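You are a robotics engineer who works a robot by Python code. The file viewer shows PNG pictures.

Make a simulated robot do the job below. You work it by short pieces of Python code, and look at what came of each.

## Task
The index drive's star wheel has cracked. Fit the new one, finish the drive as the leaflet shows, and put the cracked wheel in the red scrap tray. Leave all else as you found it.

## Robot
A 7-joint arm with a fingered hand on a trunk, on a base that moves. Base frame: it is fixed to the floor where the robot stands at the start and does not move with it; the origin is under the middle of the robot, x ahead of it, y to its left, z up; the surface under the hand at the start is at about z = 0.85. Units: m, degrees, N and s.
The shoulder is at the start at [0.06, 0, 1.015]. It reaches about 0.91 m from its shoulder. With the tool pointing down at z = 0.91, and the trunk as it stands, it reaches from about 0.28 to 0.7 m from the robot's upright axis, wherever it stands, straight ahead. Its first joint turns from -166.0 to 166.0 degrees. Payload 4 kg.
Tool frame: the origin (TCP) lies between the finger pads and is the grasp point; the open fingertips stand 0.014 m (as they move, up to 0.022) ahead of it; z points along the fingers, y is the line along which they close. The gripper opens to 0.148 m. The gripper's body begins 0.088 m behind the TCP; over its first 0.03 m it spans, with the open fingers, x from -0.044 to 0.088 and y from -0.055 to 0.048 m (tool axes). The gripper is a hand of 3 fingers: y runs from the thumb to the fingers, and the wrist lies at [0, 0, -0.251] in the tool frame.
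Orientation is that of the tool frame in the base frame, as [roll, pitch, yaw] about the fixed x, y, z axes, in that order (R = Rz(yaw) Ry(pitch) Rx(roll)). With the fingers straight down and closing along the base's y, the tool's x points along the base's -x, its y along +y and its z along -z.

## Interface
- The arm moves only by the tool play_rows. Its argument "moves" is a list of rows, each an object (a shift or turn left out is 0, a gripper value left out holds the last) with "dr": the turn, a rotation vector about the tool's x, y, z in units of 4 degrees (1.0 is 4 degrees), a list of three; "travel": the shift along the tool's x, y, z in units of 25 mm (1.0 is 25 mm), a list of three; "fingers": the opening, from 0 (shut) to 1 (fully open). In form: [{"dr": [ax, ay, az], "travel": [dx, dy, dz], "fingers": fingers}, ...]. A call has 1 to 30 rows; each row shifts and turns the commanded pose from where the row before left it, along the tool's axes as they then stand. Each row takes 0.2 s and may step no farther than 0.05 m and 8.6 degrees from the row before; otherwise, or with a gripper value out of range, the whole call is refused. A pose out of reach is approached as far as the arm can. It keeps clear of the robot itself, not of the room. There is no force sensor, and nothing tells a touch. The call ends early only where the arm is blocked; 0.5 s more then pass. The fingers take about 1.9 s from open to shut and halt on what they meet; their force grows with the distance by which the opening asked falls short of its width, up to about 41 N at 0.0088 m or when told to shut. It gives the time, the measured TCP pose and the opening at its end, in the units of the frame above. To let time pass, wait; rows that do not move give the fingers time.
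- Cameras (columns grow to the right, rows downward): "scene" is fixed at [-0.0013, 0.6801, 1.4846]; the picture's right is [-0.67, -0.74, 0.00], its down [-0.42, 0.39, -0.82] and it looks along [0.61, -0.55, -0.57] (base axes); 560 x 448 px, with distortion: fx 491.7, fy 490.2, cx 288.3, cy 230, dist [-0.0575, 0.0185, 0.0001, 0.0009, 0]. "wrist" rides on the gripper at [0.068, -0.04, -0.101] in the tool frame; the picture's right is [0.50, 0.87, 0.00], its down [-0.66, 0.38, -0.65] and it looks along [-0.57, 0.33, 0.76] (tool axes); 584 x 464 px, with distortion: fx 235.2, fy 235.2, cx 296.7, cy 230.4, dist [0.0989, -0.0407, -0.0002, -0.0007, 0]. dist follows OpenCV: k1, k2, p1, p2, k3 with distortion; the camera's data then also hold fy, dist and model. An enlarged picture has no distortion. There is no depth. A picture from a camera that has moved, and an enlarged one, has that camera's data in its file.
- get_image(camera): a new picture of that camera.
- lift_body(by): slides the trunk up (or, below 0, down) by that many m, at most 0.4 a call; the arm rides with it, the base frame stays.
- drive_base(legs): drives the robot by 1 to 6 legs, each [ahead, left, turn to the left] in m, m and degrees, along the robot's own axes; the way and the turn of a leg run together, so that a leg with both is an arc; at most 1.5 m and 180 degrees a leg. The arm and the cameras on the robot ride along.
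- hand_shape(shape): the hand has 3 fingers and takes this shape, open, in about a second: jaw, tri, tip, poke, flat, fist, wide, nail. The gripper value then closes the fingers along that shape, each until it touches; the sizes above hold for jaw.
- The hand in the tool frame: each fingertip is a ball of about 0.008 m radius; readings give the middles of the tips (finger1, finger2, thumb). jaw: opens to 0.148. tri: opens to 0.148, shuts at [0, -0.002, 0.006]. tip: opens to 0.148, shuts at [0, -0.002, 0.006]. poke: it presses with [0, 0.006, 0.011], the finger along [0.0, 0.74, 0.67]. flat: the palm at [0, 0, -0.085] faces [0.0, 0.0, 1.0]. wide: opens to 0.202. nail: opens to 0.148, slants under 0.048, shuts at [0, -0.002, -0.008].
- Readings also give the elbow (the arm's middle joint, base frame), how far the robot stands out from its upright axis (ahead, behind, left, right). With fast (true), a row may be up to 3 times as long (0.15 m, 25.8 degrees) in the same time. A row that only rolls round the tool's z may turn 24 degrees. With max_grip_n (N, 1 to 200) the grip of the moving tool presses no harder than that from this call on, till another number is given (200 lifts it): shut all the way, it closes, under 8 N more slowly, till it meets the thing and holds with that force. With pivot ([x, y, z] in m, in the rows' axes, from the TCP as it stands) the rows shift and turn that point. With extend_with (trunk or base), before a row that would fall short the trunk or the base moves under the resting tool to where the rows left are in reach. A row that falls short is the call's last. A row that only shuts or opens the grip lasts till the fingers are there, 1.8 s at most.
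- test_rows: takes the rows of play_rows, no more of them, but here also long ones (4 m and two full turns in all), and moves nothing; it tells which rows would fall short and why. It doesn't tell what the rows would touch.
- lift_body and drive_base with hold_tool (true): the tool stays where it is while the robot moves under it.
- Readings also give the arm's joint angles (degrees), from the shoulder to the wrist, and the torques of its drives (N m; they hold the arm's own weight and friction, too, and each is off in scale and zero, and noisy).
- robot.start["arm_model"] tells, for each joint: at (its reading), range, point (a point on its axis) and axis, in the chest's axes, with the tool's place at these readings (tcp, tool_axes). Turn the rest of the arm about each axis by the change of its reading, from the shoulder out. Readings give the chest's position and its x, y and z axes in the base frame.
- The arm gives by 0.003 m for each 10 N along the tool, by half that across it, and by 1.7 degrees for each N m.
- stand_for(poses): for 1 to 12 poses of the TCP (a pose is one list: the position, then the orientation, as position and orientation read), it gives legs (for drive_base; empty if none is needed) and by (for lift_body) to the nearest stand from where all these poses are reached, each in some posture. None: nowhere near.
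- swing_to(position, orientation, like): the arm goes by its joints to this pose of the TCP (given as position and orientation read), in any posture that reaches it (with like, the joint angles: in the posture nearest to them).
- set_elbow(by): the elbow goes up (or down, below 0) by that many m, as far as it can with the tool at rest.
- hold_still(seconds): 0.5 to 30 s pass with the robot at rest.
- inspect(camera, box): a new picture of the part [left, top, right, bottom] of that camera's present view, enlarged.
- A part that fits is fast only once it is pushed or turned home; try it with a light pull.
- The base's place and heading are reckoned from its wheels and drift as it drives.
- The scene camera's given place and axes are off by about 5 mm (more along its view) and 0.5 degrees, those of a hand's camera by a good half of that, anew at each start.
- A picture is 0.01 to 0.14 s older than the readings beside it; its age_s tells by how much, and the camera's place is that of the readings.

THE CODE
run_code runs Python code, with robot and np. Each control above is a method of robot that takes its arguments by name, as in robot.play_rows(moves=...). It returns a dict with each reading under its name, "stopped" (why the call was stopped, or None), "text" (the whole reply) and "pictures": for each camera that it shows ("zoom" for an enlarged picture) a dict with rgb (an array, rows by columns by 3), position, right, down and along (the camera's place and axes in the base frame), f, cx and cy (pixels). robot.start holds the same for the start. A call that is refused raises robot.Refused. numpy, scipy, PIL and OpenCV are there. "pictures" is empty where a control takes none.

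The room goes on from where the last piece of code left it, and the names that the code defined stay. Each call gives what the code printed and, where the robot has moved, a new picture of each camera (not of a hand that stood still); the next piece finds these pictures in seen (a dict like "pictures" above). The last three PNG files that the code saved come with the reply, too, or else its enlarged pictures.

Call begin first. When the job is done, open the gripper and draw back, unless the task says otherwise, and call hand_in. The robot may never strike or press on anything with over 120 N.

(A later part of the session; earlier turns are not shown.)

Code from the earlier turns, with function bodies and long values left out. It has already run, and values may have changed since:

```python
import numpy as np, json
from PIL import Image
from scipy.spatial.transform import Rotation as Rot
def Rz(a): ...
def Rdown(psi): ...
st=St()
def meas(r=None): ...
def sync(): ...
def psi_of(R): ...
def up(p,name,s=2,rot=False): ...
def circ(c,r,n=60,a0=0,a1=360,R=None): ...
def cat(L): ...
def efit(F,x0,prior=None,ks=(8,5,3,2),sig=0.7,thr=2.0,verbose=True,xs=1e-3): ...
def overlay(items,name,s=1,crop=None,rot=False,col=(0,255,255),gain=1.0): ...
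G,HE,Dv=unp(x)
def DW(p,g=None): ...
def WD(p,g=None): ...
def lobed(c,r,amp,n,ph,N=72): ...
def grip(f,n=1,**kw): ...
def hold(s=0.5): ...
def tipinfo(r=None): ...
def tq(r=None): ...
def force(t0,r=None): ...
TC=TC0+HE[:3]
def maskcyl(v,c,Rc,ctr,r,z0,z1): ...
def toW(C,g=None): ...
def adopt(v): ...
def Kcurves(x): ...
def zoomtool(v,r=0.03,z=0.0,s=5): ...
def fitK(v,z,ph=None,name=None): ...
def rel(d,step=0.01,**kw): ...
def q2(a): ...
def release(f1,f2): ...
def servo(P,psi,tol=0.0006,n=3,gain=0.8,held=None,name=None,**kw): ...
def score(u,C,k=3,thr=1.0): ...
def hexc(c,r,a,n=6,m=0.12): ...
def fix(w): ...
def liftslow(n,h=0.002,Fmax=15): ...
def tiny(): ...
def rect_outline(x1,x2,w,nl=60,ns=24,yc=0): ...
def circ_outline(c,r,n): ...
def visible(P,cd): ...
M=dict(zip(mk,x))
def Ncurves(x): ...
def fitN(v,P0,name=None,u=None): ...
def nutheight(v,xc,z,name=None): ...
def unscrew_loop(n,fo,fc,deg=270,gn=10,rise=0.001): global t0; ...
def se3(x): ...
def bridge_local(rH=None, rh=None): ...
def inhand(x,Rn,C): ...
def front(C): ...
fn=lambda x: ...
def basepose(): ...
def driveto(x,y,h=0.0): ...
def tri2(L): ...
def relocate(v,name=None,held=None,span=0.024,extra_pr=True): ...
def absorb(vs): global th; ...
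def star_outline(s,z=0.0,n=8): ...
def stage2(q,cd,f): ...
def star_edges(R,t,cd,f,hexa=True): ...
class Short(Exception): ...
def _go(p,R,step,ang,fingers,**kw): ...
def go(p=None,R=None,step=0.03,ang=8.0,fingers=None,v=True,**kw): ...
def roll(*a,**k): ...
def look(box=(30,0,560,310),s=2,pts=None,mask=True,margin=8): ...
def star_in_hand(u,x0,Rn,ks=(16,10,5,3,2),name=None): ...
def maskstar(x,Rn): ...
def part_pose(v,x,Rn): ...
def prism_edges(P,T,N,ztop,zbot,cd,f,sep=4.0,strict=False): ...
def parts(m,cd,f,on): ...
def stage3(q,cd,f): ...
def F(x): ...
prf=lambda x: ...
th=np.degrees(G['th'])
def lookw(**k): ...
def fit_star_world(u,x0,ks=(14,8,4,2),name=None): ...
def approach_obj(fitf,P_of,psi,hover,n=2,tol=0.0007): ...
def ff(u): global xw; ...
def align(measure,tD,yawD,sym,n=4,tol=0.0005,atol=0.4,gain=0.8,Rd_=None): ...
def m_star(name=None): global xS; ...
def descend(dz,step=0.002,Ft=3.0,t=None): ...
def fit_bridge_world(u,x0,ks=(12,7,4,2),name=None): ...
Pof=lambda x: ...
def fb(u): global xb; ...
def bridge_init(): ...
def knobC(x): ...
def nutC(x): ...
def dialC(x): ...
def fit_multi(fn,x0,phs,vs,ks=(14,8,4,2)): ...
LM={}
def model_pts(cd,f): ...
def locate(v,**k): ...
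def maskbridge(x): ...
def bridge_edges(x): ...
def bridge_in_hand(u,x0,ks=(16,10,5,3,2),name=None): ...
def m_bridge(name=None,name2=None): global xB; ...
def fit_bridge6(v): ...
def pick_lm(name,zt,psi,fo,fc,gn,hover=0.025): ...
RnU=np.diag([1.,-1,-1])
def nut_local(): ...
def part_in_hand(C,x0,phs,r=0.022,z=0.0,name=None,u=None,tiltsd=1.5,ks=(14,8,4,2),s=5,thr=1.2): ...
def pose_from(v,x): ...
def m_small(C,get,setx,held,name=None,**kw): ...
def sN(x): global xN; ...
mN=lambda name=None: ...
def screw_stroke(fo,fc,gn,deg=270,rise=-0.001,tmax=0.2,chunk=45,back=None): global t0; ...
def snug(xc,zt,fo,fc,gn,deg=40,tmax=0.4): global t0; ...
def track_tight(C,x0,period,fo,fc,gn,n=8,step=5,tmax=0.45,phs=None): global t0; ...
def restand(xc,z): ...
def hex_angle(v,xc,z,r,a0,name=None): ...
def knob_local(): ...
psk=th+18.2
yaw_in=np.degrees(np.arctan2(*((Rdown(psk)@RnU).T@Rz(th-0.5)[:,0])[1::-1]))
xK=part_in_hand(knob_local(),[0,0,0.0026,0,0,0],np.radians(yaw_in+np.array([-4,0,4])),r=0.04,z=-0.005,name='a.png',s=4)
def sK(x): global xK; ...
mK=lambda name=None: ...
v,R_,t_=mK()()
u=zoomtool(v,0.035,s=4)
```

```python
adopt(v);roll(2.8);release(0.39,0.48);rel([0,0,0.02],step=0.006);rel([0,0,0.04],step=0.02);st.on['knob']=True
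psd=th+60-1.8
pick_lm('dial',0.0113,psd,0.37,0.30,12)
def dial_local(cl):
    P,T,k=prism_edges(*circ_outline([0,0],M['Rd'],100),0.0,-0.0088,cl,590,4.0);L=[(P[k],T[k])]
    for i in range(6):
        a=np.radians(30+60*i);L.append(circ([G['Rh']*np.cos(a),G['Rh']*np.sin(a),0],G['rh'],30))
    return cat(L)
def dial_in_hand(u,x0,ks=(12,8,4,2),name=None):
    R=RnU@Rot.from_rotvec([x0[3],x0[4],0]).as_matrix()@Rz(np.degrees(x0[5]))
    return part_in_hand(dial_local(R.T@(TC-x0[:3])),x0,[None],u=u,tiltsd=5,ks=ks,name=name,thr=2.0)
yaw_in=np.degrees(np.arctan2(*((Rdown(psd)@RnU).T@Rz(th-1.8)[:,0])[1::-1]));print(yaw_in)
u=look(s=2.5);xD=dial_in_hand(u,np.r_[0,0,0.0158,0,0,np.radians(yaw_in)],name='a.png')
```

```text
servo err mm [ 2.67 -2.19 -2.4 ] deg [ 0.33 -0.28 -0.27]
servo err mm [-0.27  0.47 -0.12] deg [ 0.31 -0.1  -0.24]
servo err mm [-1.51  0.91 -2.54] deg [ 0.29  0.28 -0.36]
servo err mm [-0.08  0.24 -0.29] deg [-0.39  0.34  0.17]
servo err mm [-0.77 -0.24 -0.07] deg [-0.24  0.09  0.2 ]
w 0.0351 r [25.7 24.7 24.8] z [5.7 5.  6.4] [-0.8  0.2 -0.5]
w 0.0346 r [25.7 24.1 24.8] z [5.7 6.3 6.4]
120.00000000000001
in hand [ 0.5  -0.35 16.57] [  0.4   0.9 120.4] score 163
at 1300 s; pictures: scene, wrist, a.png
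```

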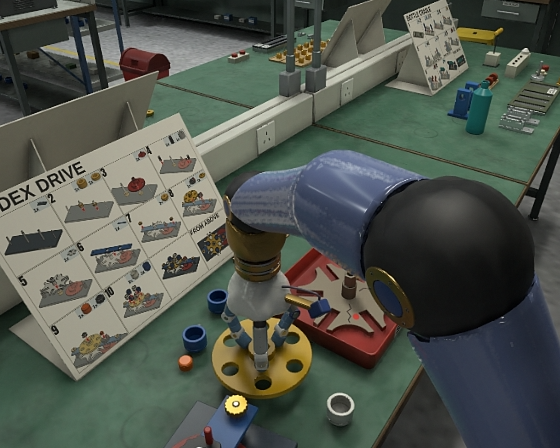

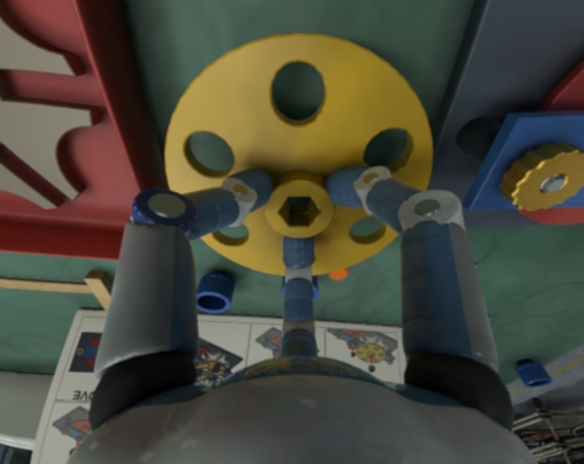

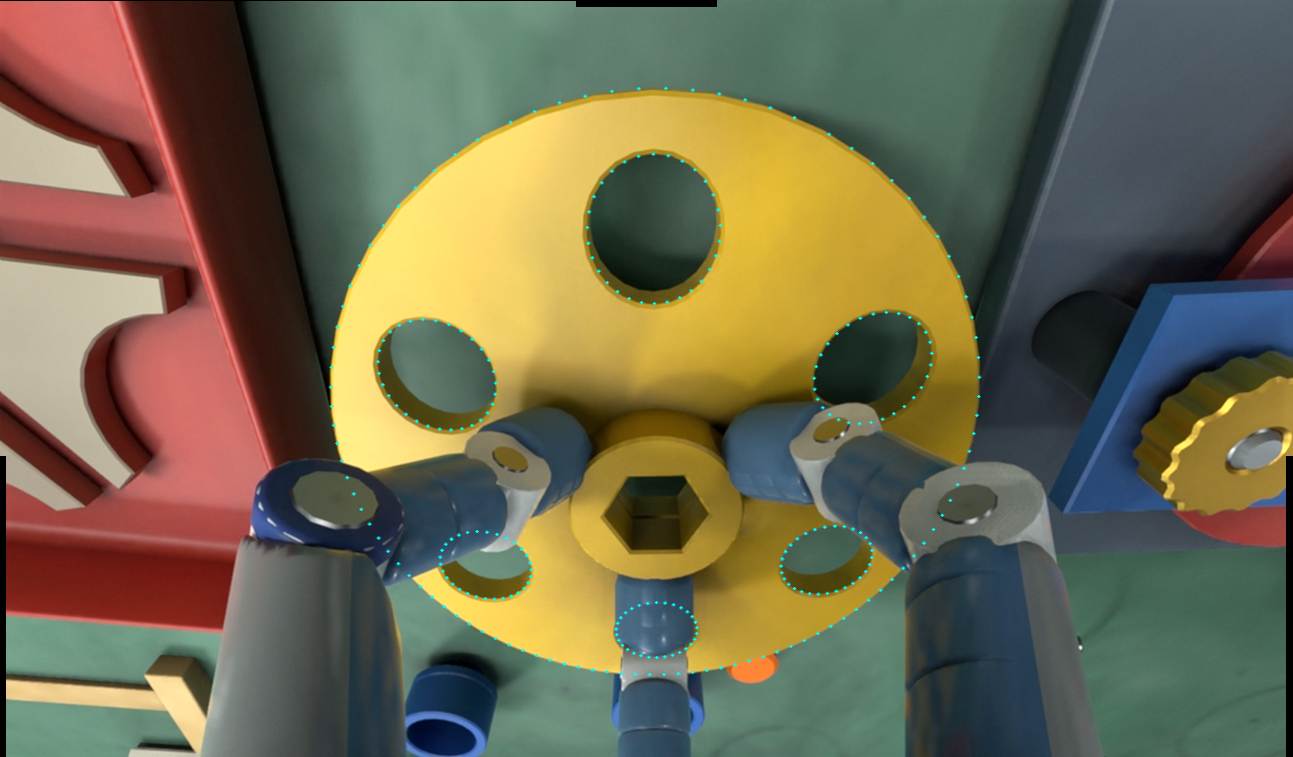

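```python
import inspect as _i
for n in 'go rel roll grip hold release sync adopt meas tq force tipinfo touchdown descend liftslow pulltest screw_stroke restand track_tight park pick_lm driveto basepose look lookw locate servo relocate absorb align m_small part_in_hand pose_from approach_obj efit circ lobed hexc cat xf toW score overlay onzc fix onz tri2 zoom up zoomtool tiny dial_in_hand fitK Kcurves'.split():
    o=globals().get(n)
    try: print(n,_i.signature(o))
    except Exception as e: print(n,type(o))
print(G, st.on, LM.keys(), xD, th)
u=look(s=2.5)
xD=dial_in_hand(u,xD); print(xD)
```

```text
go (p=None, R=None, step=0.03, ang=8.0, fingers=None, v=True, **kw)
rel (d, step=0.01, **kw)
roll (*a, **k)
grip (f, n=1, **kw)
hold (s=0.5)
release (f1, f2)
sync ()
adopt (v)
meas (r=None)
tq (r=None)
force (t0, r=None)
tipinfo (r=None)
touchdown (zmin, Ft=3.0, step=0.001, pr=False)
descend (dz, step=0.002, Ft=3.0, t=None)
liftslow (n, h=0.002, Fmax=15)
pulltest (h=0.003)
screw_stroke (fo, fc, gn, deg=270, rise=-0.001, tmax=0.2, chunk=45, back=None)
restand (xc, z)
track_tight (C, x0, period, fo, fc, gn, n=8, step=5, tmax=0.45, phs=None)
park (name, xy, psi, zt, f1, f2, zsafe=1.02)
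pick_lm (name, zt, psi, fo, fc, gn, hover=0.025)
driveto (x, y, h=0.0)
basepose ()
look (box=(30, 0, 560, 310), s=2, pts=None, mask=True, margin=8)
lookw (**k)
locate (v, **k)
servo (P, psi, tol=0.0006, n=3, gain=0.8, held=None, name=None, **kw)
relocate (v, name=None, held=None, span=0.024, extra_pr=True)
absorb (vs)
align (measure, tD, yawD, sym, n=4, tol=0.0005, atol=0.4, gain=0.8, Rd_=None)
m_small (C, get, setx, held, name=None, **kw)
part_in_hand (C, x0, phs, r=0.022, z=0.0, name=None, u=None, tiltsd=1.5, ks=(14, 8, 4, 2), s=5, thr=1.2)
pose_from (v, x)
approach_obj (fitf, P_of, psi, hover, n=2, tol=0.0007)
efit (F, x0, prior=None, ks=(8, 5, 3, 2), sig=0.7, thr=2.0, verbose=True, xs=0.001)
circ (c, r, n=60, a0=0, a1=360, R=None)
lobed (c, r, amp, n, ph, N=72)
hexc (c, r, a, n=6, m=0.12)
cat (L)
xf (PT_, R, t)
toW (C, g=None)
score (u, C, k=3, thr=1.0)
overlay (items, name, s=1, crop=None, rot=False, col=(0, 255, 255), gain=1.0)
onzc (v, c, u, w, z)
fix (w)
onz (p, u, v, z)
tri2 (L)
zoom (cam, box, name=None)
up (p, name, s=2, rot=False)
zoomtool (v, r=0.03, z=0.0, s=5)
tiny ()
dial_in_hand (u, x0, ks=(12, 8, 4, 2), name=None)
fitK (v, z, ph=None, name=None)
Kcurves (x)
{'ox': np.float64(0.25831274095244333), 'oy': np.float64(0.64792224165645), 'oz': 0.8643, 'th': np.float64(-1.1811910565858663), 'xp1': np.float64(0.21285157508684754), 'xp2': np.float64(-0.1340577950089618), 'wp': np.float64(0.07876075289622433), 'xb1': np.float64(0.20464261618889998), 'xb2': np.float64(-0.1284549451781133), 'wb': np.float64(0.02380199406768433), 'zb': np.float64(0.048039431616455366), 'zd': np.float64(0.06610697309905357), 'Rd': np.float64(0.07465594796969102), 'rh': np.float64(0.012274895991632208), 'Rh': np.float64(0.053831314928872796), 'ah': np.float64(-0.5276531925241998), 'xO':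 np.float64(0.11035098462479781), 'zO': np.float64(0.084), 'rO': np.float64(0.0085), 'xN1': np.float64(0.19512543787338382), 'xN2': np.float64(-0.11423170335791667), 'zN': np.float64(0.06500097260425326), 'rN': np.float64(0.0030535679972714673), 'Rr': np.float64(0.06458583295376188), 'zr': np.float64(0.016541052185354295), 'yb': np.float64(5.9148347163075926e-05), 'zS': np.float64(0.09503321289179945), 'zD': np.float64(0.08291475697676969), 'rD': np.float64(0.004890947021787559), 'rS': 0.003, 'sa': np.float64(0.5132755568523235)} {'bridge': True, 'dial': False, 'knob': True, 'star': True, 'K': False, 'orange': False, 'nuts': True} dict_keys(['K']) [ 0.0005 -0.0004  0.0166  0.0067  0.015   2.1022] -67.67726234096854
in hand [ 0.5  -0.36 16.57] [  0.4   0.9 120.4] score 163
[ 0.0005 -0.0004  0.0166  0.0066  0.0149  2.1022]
at 1300 s; pictures: 2694_zoom.png, 2695_zoom.png, 2696_zoom.png
```

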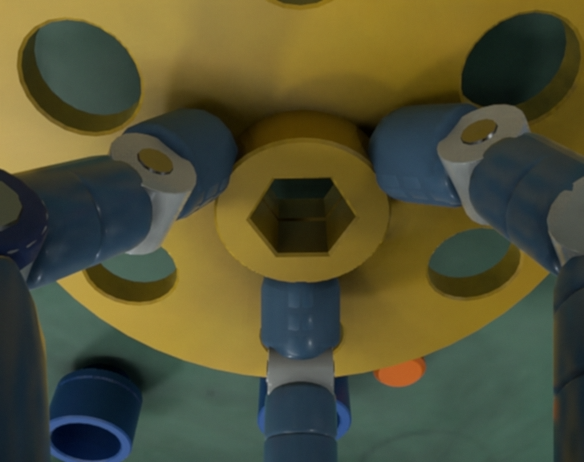

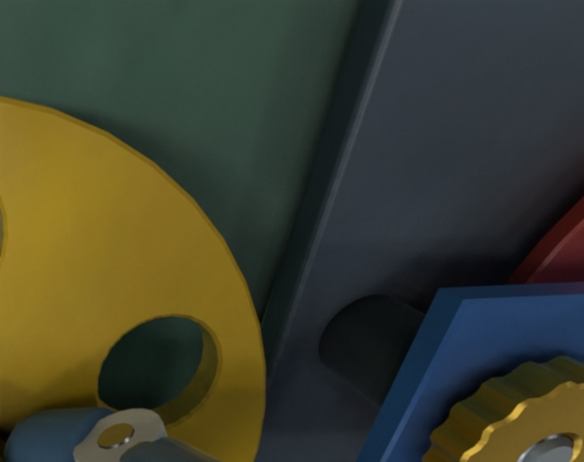

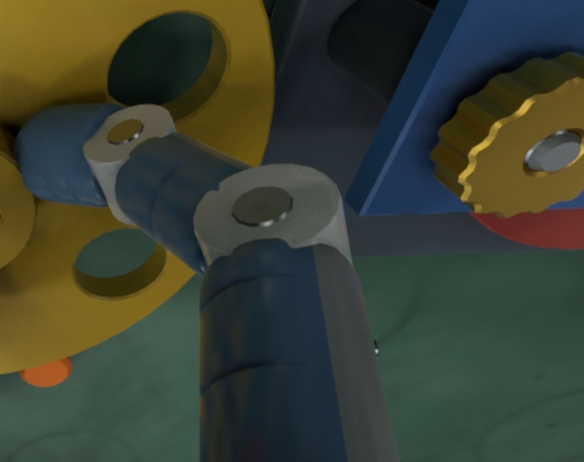

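```python
r=robot.get_image(camera='scene'); up(r['pictures']['scene'],'sc.png',2)
print(meas())
```

```text
(array([0.3929, 0.3726, 0.9172]), array([[-0.9854,  0.1702, -0.0083],
       [ 0.1702,  0.9854,  0.0032],
       [ 0.0087,  0.0017, -1.    ]]))
at 1300 s; pictures: sc.png
```

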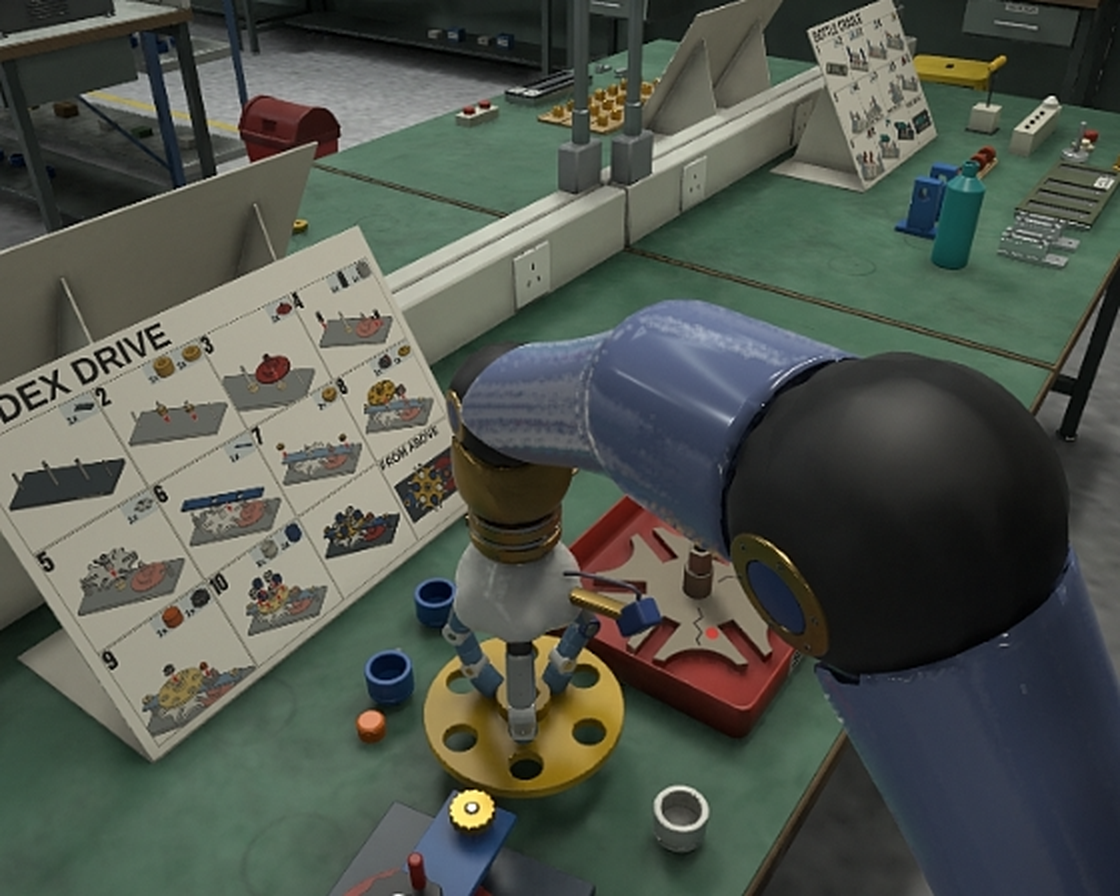

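```python
tiny()
```

```text
at 1300 s; pictures: none, as the robot has not moved
```

```python
tiny()
```

```text
at 1300 s; pictures: none, as the robot has not moved
```

```python
sync()
go([st.p[0],st.p[1],1.025],Rdown(psi_of(st.R)),step=0.015)
v={'R':st.R,'p':st.p};R_,t_=pose_from(v,xD);yaw=np.degrees(np.arctan2(R_[1,0],R_[0,0]))
dy=(th-0.4-yaw+30)%60-30;print('yaw',yaw,'dy',dy,'psi',psi_of(st.R))
P=DW([0,0,0]);go([P[0],P[1],1.025],psi_of(st.R)+dy,step=0.02)
go([P[0],P[1],G['oz']+0.14],step=0.01)
def heldD(v,c,Rc):
    maskcyl(v,c,Rc,v['pm'],0.078,v['pm'][2]-0.027,v['pm'][2]-0.014)
def mD():
    global xD
    xD=dial_in_hand(look(s=2.5),xD)
    v=locate(look(),held=heldD,pr=True,name='loc.png');return (v,*pose_from(v,xD))
hold();v,R_,t_=mD();print(WD(t_),np.degrees(np.arctan2(R_[1,0],R_[0,0]))-th,R_[:,2])
```

```text
t 1302.5 p [0.3956 0.376  1.0214] psi -9.8 z [-0.0006 -0.0034 -1.    ] err mm [ 2.7  3.5 -3.6] w 0.0346 stop None
yaw -69.35450852312417 dy 1.277246182155622 psi -9.800439814529808
t 1306.0 p [0.2591 0.6492 1.0213] psi -8.4 z [ 0.001  -0.0054 -1.    ] err mm [ 0.9  1.4 -3.7] w 0.0346 stop None
t 1307.1 p [0.2598 0.6493 1.0015] psi -8.3 z [-0.0005 -0.0035 -1.    ] err mm [ 1.6  1.5 -2.7] w 0.0346 stop None
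in hand [ 0.39 -0.21 16.83] [  0.4   1.  120.6] score 159
edges 204/728, med |r| 0.36 px
seen-read [-0.1  0.6  0.2] [-0.09  0.01 -0.24] sd [0.16 0.17 0.1 ] | seen-cmd [ 1.16  2.12 -2.29] [-0.31  0.03 -0.01]
[-0.0014  0.0012  0.1208] -0.27228505624373156 [-0.0165  0.0138  0.9998]
at 1308 s; pictures: scene, wrist, loc.png
```

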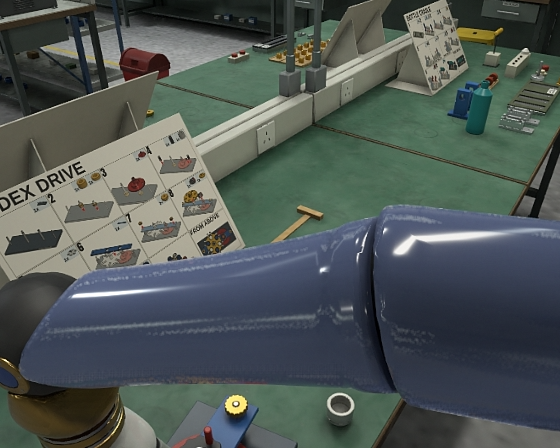

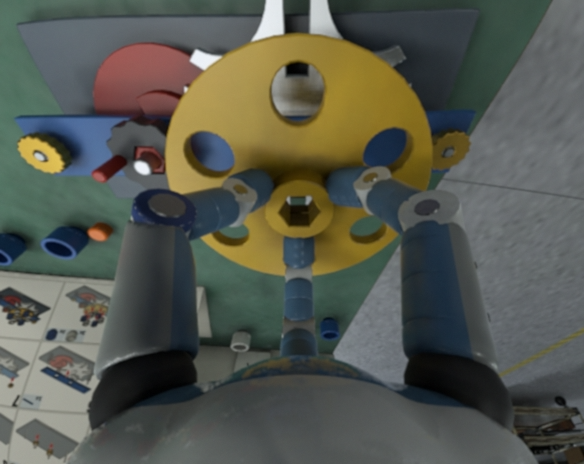

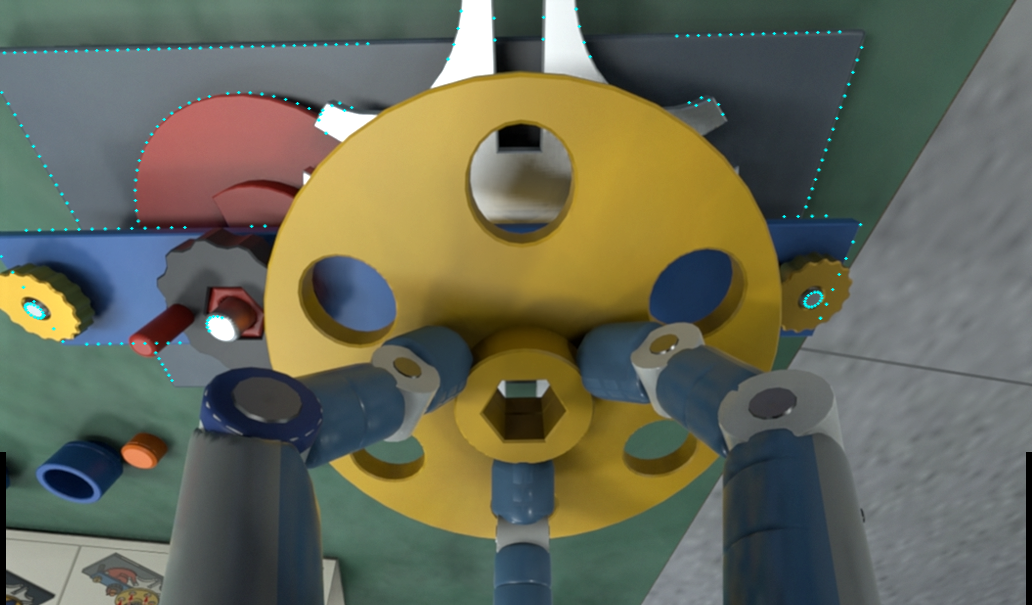

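```python
def mD():
    global xD
    xD=dial_in_hand(look(s=2.5),xD,ks=(6,4,2));x0=xD.copy();x0[3:5]*=0.7
    v=locate(look(),held=heldD,pr=False,name='loc.png');return (v,*pose_from(v,x0))
align(mD,[0,0,0.112],-0.4,60,n=2)
rel([0,0,-0.019],step=0.005)
v,R_,t_=align(mD,[0,0,0.0925],-0.4,60,n=5,tol=0.0004)
u=zoomtool(v,0.02,-0.003,s=6);up(u,'z.png',1)
```

```text
in hand [ 0.39 -0.22 16.83] [  0.4   1.  120.6] score 159
part err mm (drive axes) [ 1.42 -1.24 -8.81] deg [-0.35  0.83 -0.13]
in hand [ 0.39 -0.23 16.82] [  0.4   1.  120.5] score 160
part err mm (drive axes) [-0.01 -0.   -0.41] deg [-0.13  0.29 -0.09]
in hand [ 0.38 -0.22 16.82] [  0.3   0.9 120.5] score 161
part err mm (drive axes) [-0.12 -0.26 -2.09] deg [-0.17  0.21 -0.08]
in hand [ 0.38 -0.22 16.82] [  0.3   0.9 120.5] score 161
part err mm (drive axes) [-0.05 -0.5  -0.56] deg [-0.18  0.2  -0.08]
in hand [ 0.38 -0.22 16.81] [  0.3   0.9 120.6] score 162
part err mm (drive axes) [0.65 0.58 0.01] deg [-0.2   0.21 -0.09]
in hand [ 0.37 -0.22 16.81] [  0.3   0.9 120.5] score 161
part err mm (drive axes) [-0.18 -0.05  0.54] deg [-0.2   0.19 -0.09]
at 1314 s; pictures: scene, wrist, loc.png, z.png
```

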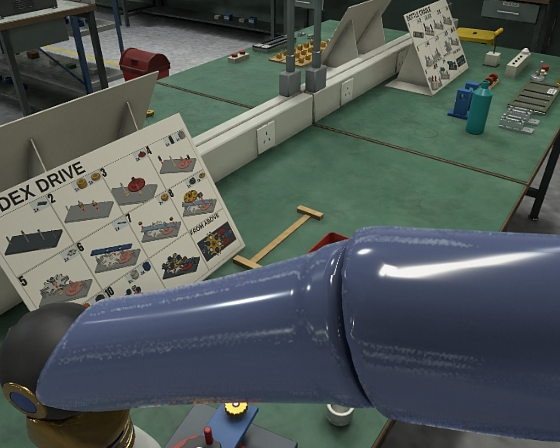

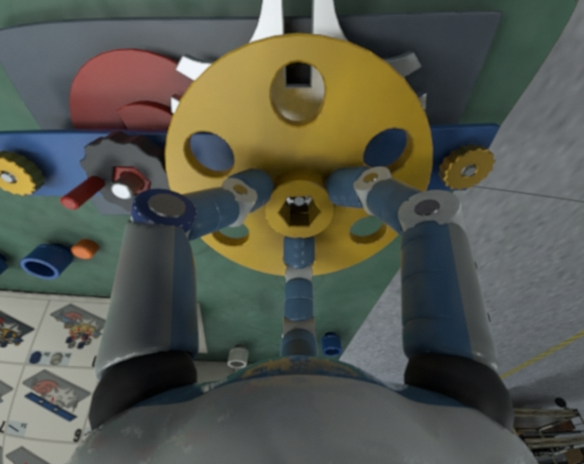

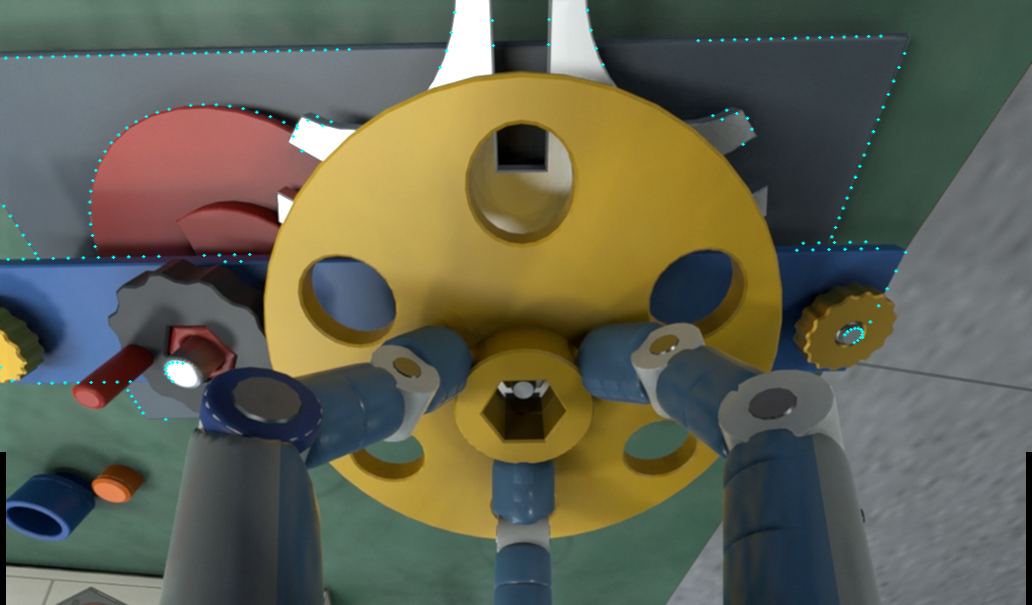

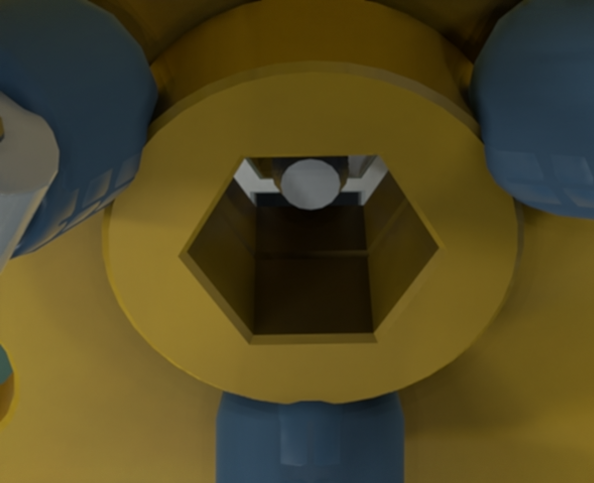

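```python
print(np.degrees(G['sa']))
ok=descend(0.012,step=0.002,Ft=3.0);print(ok)
hold();v,R_,t_=mD();print(WD(t_),np.degrees(np.arctan2(R_[1,0],R_[0,0]))-th,np.degrees(G['sa']))
u=zoomtool(v,0.02,-0.003,s=6);up(u,'z.png',1)
```

```text
29.65319441238239
   0.9701 [0.2608 0.6487 0.9706] [0.5 0.1 0.2] 0.0344
   0.9681 [0.2588 0.6483 0.9674] [ 1.7  1.1 -1.4] 0.0334
   0.9661 [0.2592 0.6479 0.9647] [ 0.9  0.4 -0.4] 0.0341
   0.9641 [0.2582 0.6461 0.964 ] [ 0.7 -0.4  0.2] 0.0341
   0.9621 [0.2591 0.647  0.9619] [0.1 0.1 0.9] 0.0341
   0.9611 [0.2587 0.6458 0.961 ] [ 0.8  0.3 -0.8] 0.0341
True
in hand [ 0.41 -0.12 17.03] [ -0.5   1.  120.8] score 163
[ 0.0005 -0.0005  0.0797] -0.10704511578718723 30.15409547369042
at 1318 s; pictures: scene, wrist, loc.png, z.png
```

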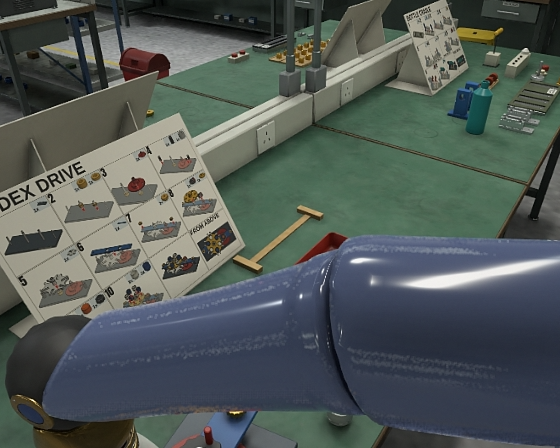

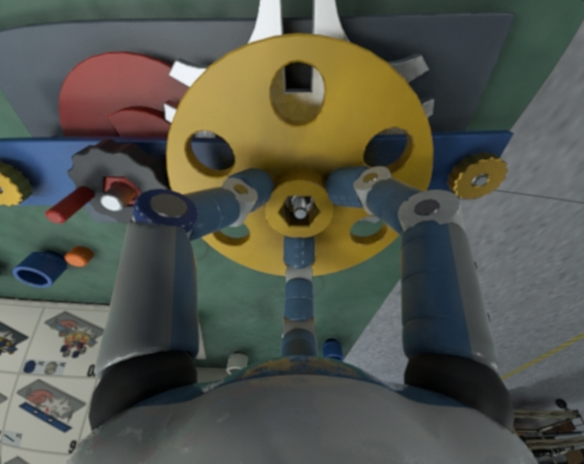

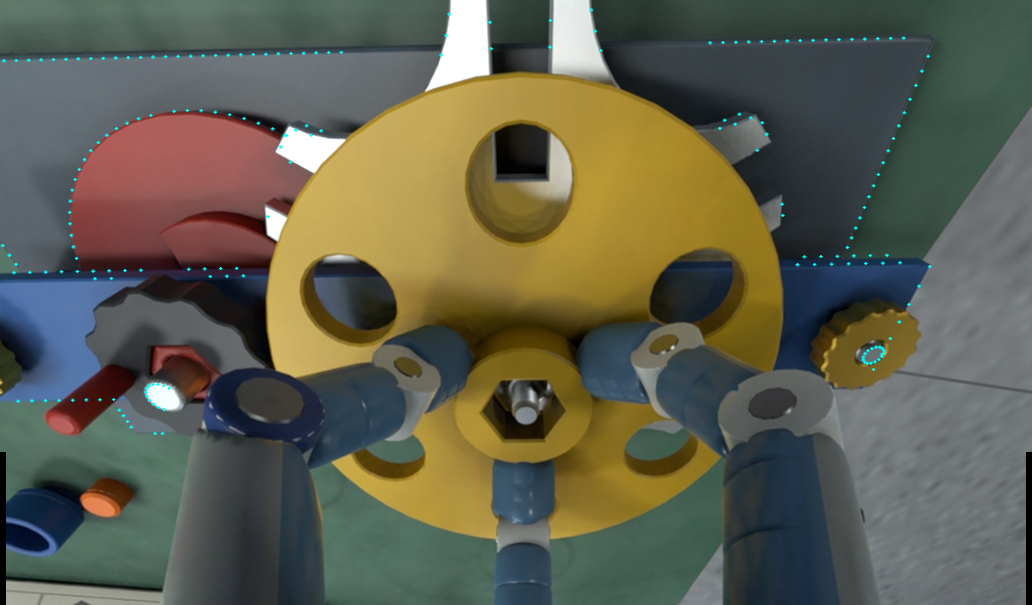

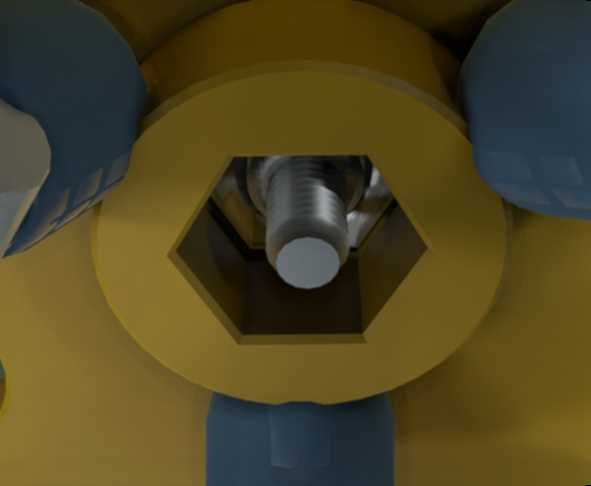

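```python
ok=descend(0.016,step=0.002,Ft=3.5,t=descend.t);print(ok)
hold();v,R_,t_=mD();print(WD(t_),np.degrees(np.arctan2(R_[1,0],R_[0,0]))-th,np.degrees(G['sa']))
u=zoomtool(v,0.02,-0.003,s=6);up(u,'z.png',1)
```

```text
0.9591 [0.2589 0.6462 0.9576] [ 1.4  0.5 -1.6] 0.0341
   0.9571 [0.259  0.6465 0.9575] [-0.1 -0.1  0.8] 0.0342
   0.9551 [0.2586 0.6464 0.9564] [ 0.2 -0.  -0.2] 0.0342
   0.9531 [0.2576 0.6462 0.954 ] [ 2.9  1.  -0.5] 0.0342
   0.9511 [0.2582 0.647  0.9534] [2.9 1.3 0.3] 0.0343
   0.9491 [0.2591 0.6484 0.9496] [ 1.5  0.8 -1.2] 0.0343
   0.9471 [0.258  0.6469 0.9478] [1.1 0.6 0.5] 0.0335
   0.9451 [0.2579 0.6468 0.9474] [0.9 0.5 5.1] 0.0335
False
in hand [ 0.13  0.13 16.75] [ -0.1   0.6 120.4] score 157
[ 0.0001 -0.0006  0.0662] -0.19803981410530014 29.941572288689887
at 1323 s; pictures: scene, wrist, loc.png, z.png
```

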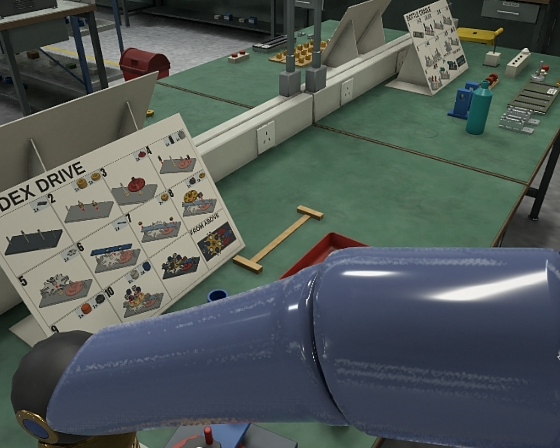

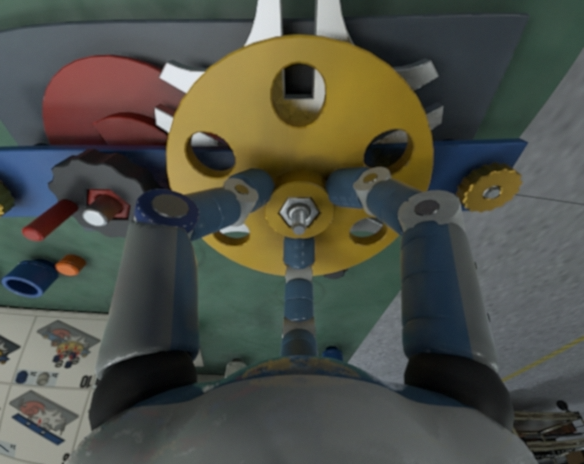

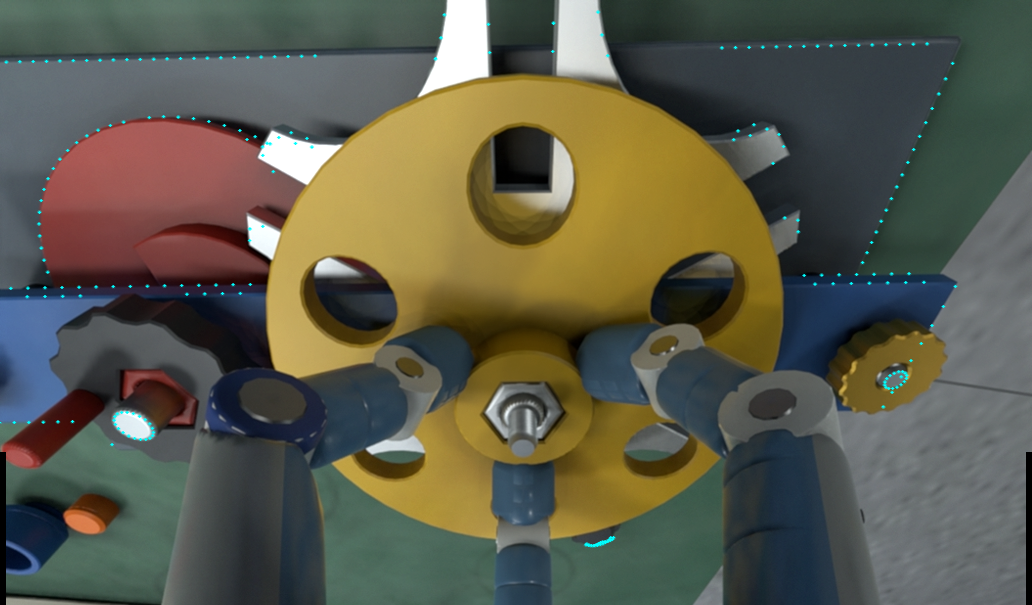

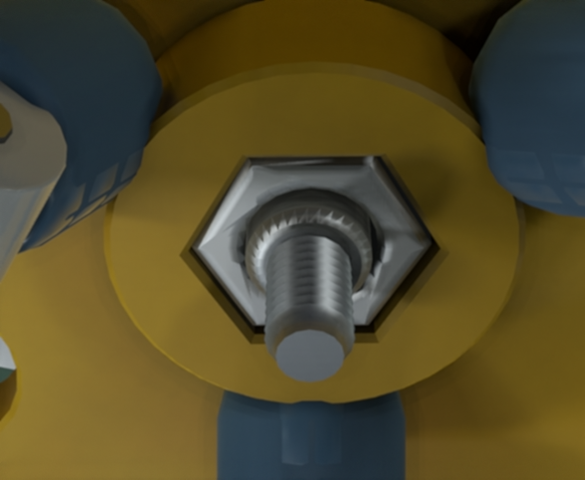

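```python
rel([0,0,0.001]);release(0.29,0.38)
st.on['dial']=True;G['ah']=np.radians(-30.1)
go(st.p+[0,0,0.03],step=0.008,v=False);hold()
v=locate(look(),name='loc.png');print(np.degrees(G['ah']))
go([st.p[0],st.p[1],1.02],v=False)
print(LM['K'],WD(np.array(LM['K'][:3])))
print(st.r['joint angles'])
```

```text
edges 402/606, med |r| 0.42 px
seen-read [-0.6  0.1 -0.8] [ 0.01  0.1  -0.33] sd [0.06 0.06 0.06] | seen-cmd [ 0.08 -1.16 -0.06] [-0.02  0.33  0.  ]
-30.440082109092447
[-0.0431  0.1506  0.0019  0.0532] [ 0.3455 -0.4677 -0.8624]
[-53.5, 9.4, -20.6, 100.2, 3.9, 71.2, -50.9]
at 1330 s; pictures: scene, wrist, loc.png
```

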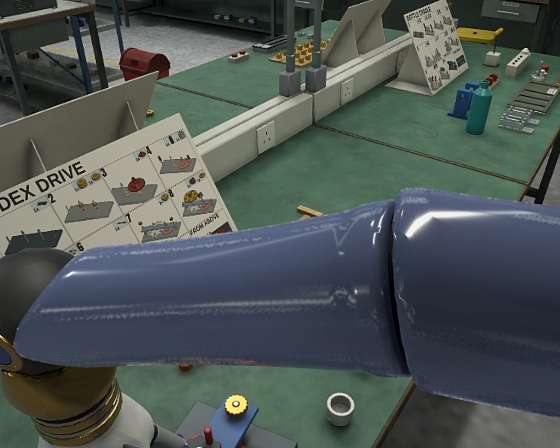

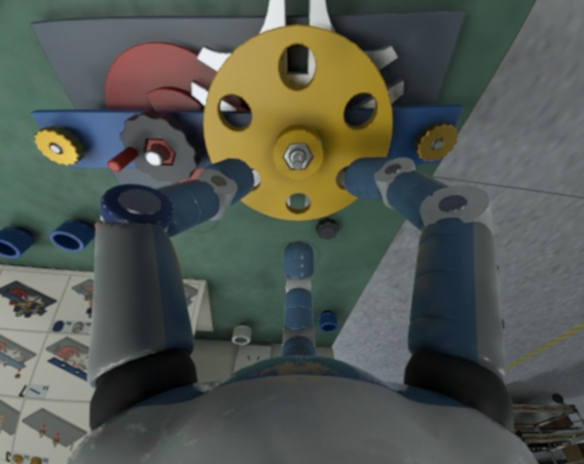

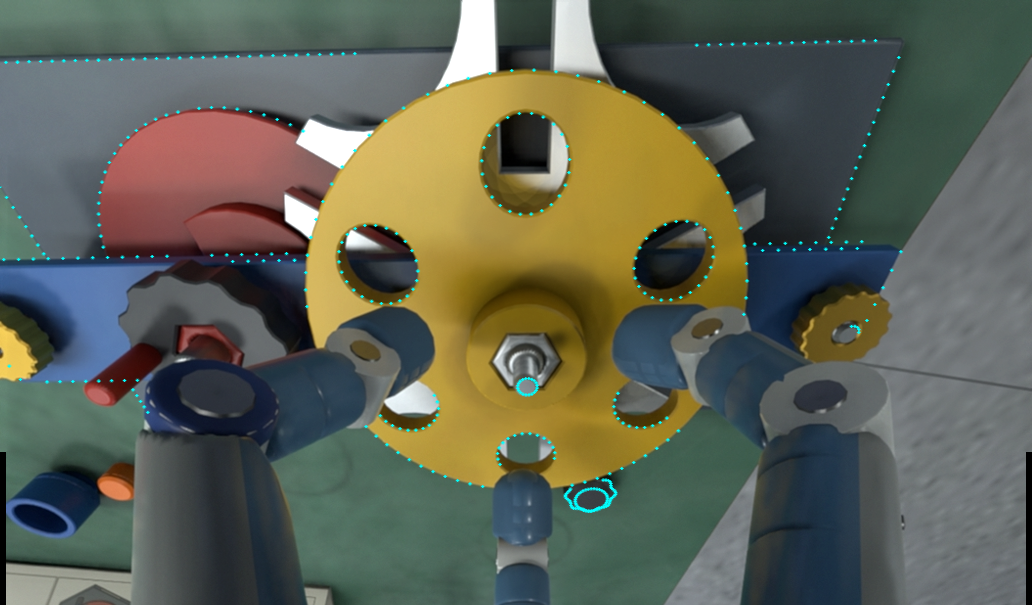

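```python
P=DW([LM['K'][0],LM['K'][1],0.001])
go([P[0],P[1],1.02],-128,fingers=0.33)
go(P+[0,0,0.035],v=False);v=servo(P+[0,0,0.03],-128,n=2,name='loc.png')
r=robot.get_image(camera='wrist')
```

```text
t 1333.8 p [0.3822 0.743  1.0196] psi -128.0 z [-0.0031  0.0046 -1.    ] err mm [ 0.9 -1.9 -0.5] w 0.0474 stop None
servo err mm [-2.79 -0.83 -8.28] deg [ 0.05 -0.4  -0.49]
servo err mm [ 0.53  1.37 -0.19] deg [ 0.07 -0.44 -0.54]
at 1337 s; pictures: scene, wrist, loc.png
```

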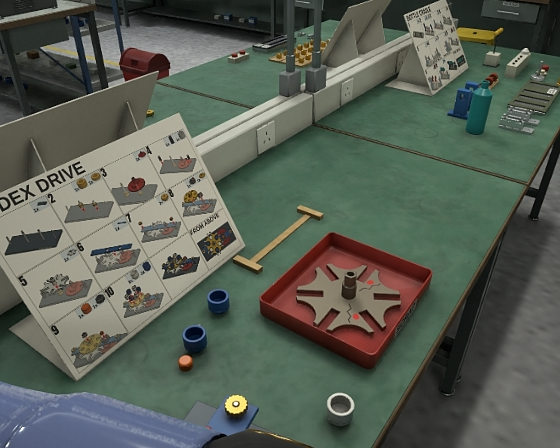

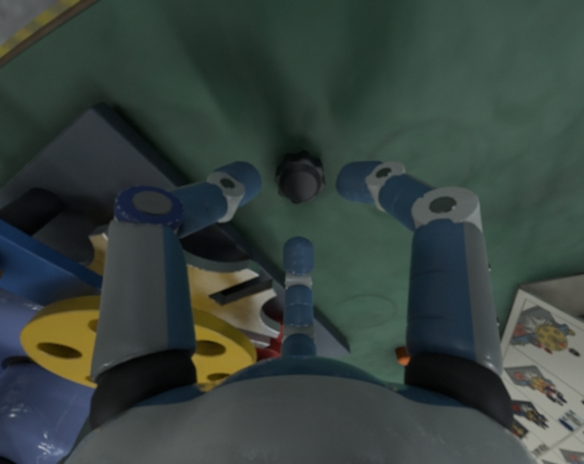

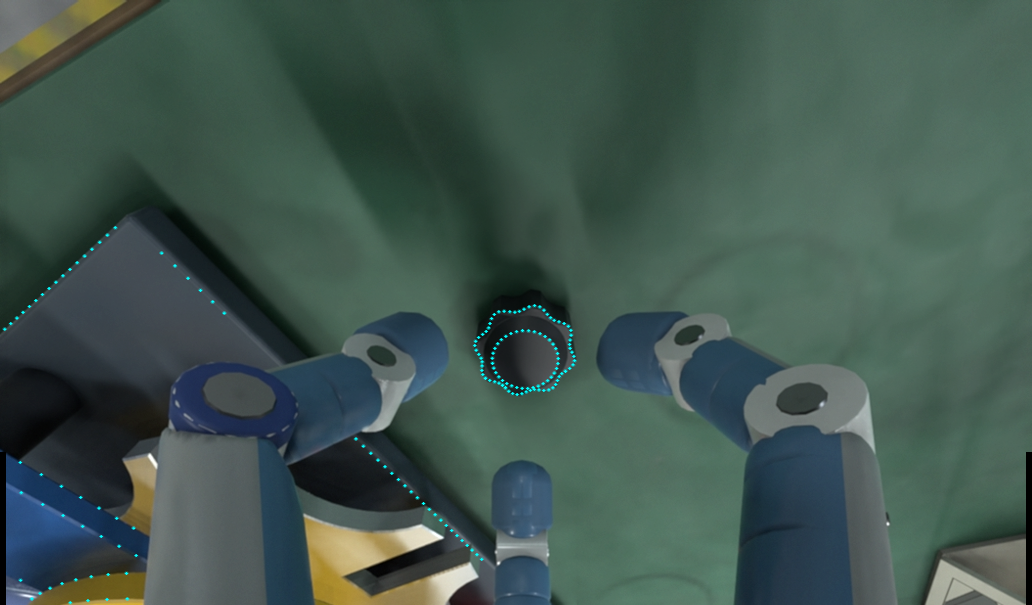

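```python
print(np.round(v['d'][:3]*1e3,1),v['sd'],WD(v['p']),WD(meas()[0]))
go(P+[0,0,0.008],-128,step=0.008,v=False);hold()
v=locate(look(),name='loc.png');print(WD(v['p']),WD(meas()[0]))
x=fitK(v,DW([0,0,0.002])[2],name='k.png');print(np.round((x[:3]-v['p'])*1e3,2))
```

```text
[ 1.3  0.9 -0.7] [0.0001 0.0001 0.0002] [-0.042   0.1496  0.0312] [-0.0416  0.1481  0.0319]
edges 130/700, med |r| 0.57 px
seen-read [ 1.1  1.3 -0.5] [-0.37  0.35  0.39] sd [0.06 0.14 0.19] | seen-cmd [-1.21 -0.19 -2.93] [-0.09 -0.11 -0.13]
[-0.0433  0.1495  0.006 ] [-0.0424  0.148   0.0065]
K [-0.0432  0.1509  0.0026] phase 26.66796476079251 score 70
[ 1.32  0.45 -3.45]
at 1338 s; pictures: scene, wrist, loc.png, k.png
```

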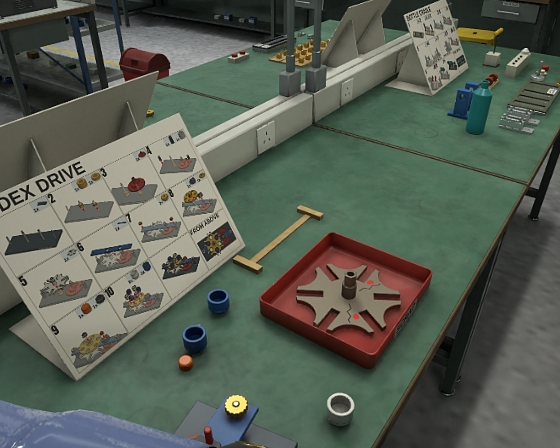

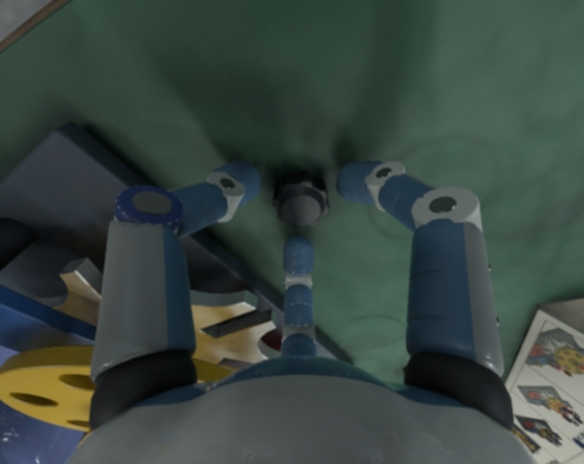

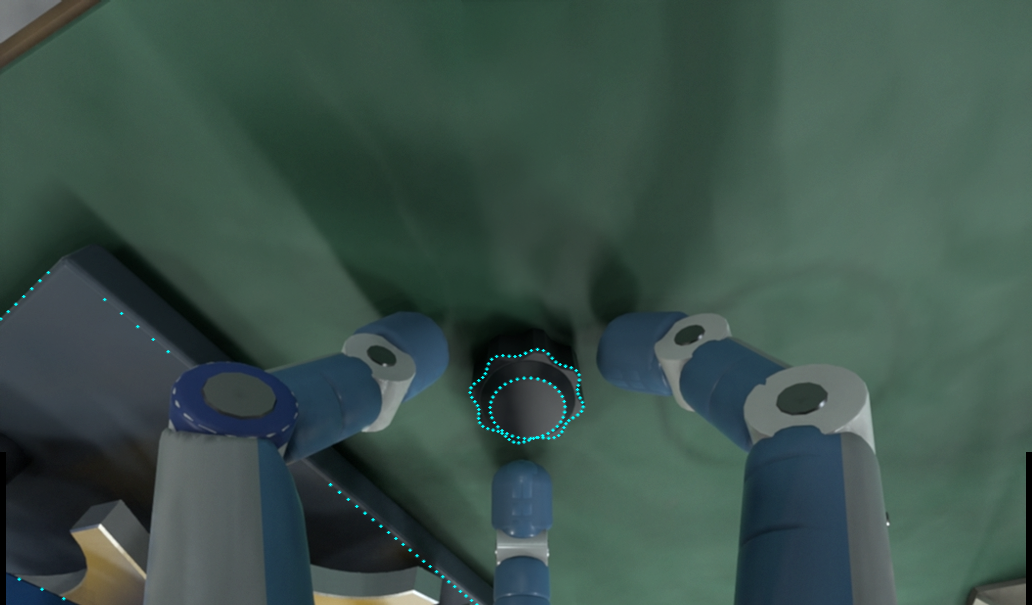

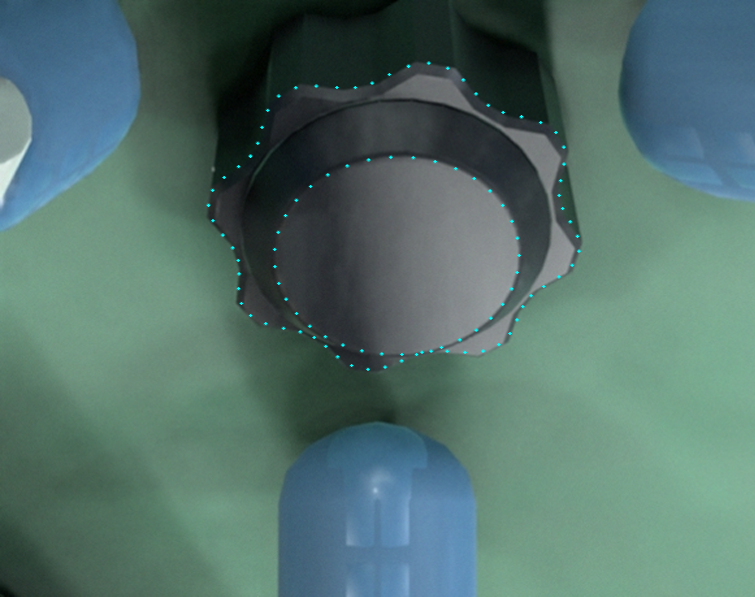

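```python
adopt(v);P=np.r_[x[:2],DW([0,0,0.0015])[2]]
go(P,-128,step=0.003,v=False);hold();v=locate(look(),pr=False);print(np.round((P-v['p'])*1e3,2));adopt(v)
e=P-v['p']
if np.linalg.norm(e[:2])>0.0008 or e[2]<-0.0008: go(st.p+0.8*e,v=False);hold();v=locate(look(),pr=False);print(np.round((P-v['p'])*1e3,2));adopt(v)
t=tq();grip(0.26);hold();grip(0,max_grip_n=8);hold();print(tipinfo(),np.round(force(t),1))
Klast=LM.pop('K')
go(st.p+[0,0,0.012],step=0.004,v=False);go(st.p+[0,0,0.03],step=0.01,v=False);hold();print(tipinfo())
CK=Kcurves([0,0,0,0])
xK=part_in_hand(CK,[0,0,-0.0005,0,0,0],np.radians(np.arange(0,45,9)),name='k.png',tiltsd=4)
```

```text
[ 0.12 -1.51 -1.05]
[ 0.01 -0.19  0.11]
w 0.0303 r [21.8 22.6 22.8] z [5.8 5.3 5.2] [ 0.2  0.3 -0.3]
w 0.0303 r [23.  21.8 22.8] z [5.9 4.2 5.2]
in hand [ 0.18 -0.41 -2.39] [ 0.3  0.9 22.4] score 39
at 1346 s; pictures: scene, wrist, k.png
```

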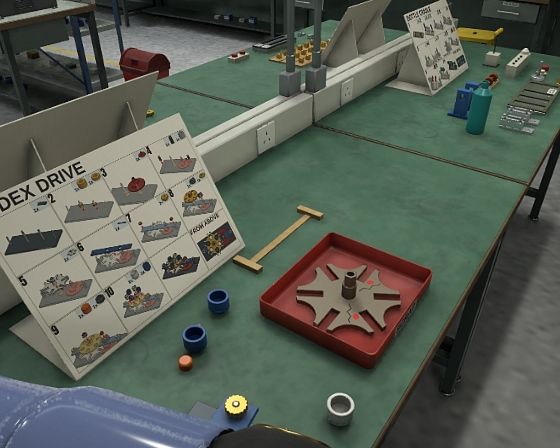

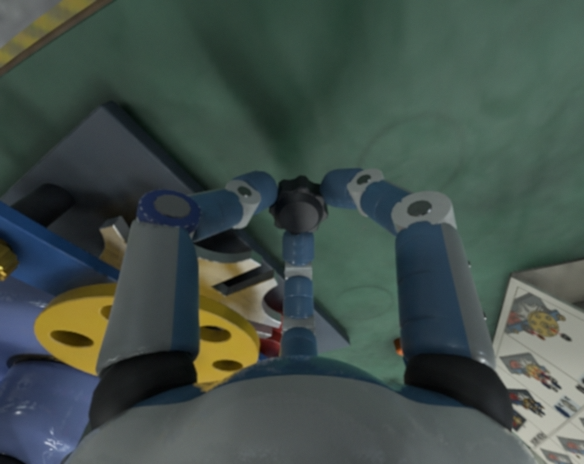

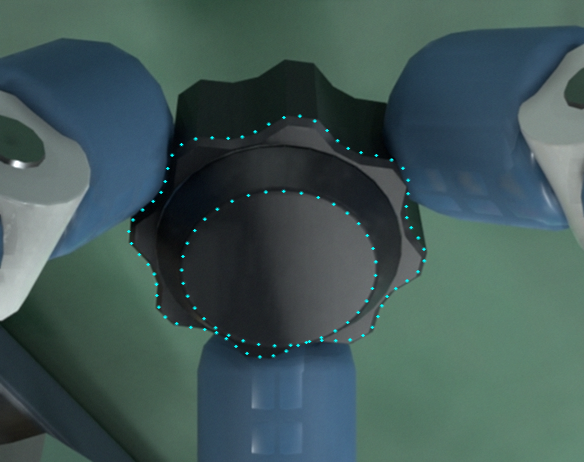

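```python
go([st.p[0],st.p[1],1.02],step=0.02,v=False)
P=DW([0,0,0]);go([P[0],P[1],1.02],-20,v=False);go(R=82)
print(st.r['joint angles'])
go([P[0],P[1],G['oz']+0.125],step=0.01,v=False)
def setK(x):
    global xK; xK=x
mK=m_small(CK,lambda:xK,setK,(0.019,-0.016,0.004),name='loc.png',tiltsd=3)
align(mK,[0,0,0.122],0,None,n=2)
rel([0,0,-0.007],step=0.004)
v,R_,t_=align(mK,[0,0,0.114],0,None,n=5,tol=0.0004,atol=0.7)
```

```text
t 1353.8 p [0.2556 0.6474 1.0183] psi 82.0 z [ 0.0052 -0.0007 -1.    ] err mm [-2.7 -0.7 -1.7] w 0.0303 stop None
[-46.0, 8.1, -11.5, 101.7, 1.6, 70.2, -139.0]
in hand [ 0.37 -0.21 -2.6 ] [ 0.2  1.5 21.8] score 30
part err mm (drive axes) [-0.99  2.37 -4.26] deg [-0.47 -0.6   0.  ]
in hand [-0.31  0.21 -1.51] [-0.9  1.6 22.5] score 27
part err mm (drive axes) [0.56 0.92 1.67] deg [ 0.41 -0.67 -0.  ]
in hand [ 0.02 -0.09 -2.45] [-0.5  0.9 22.7] score 29
part err mm (drive axes) [-0.05  1.55 -0.49] deg [ 0.45 -0.22 -0.  ]
in hand [ 0.01 -0.12 -2.54] [-0.4  1.4 20.7] score 30
part err mm (drive axes) [-0.27 -0.25  1.34] deg [ 0.29 -0.41 -0.  ]
at 1359 s; pictures: scene, wrist, loc.png
```

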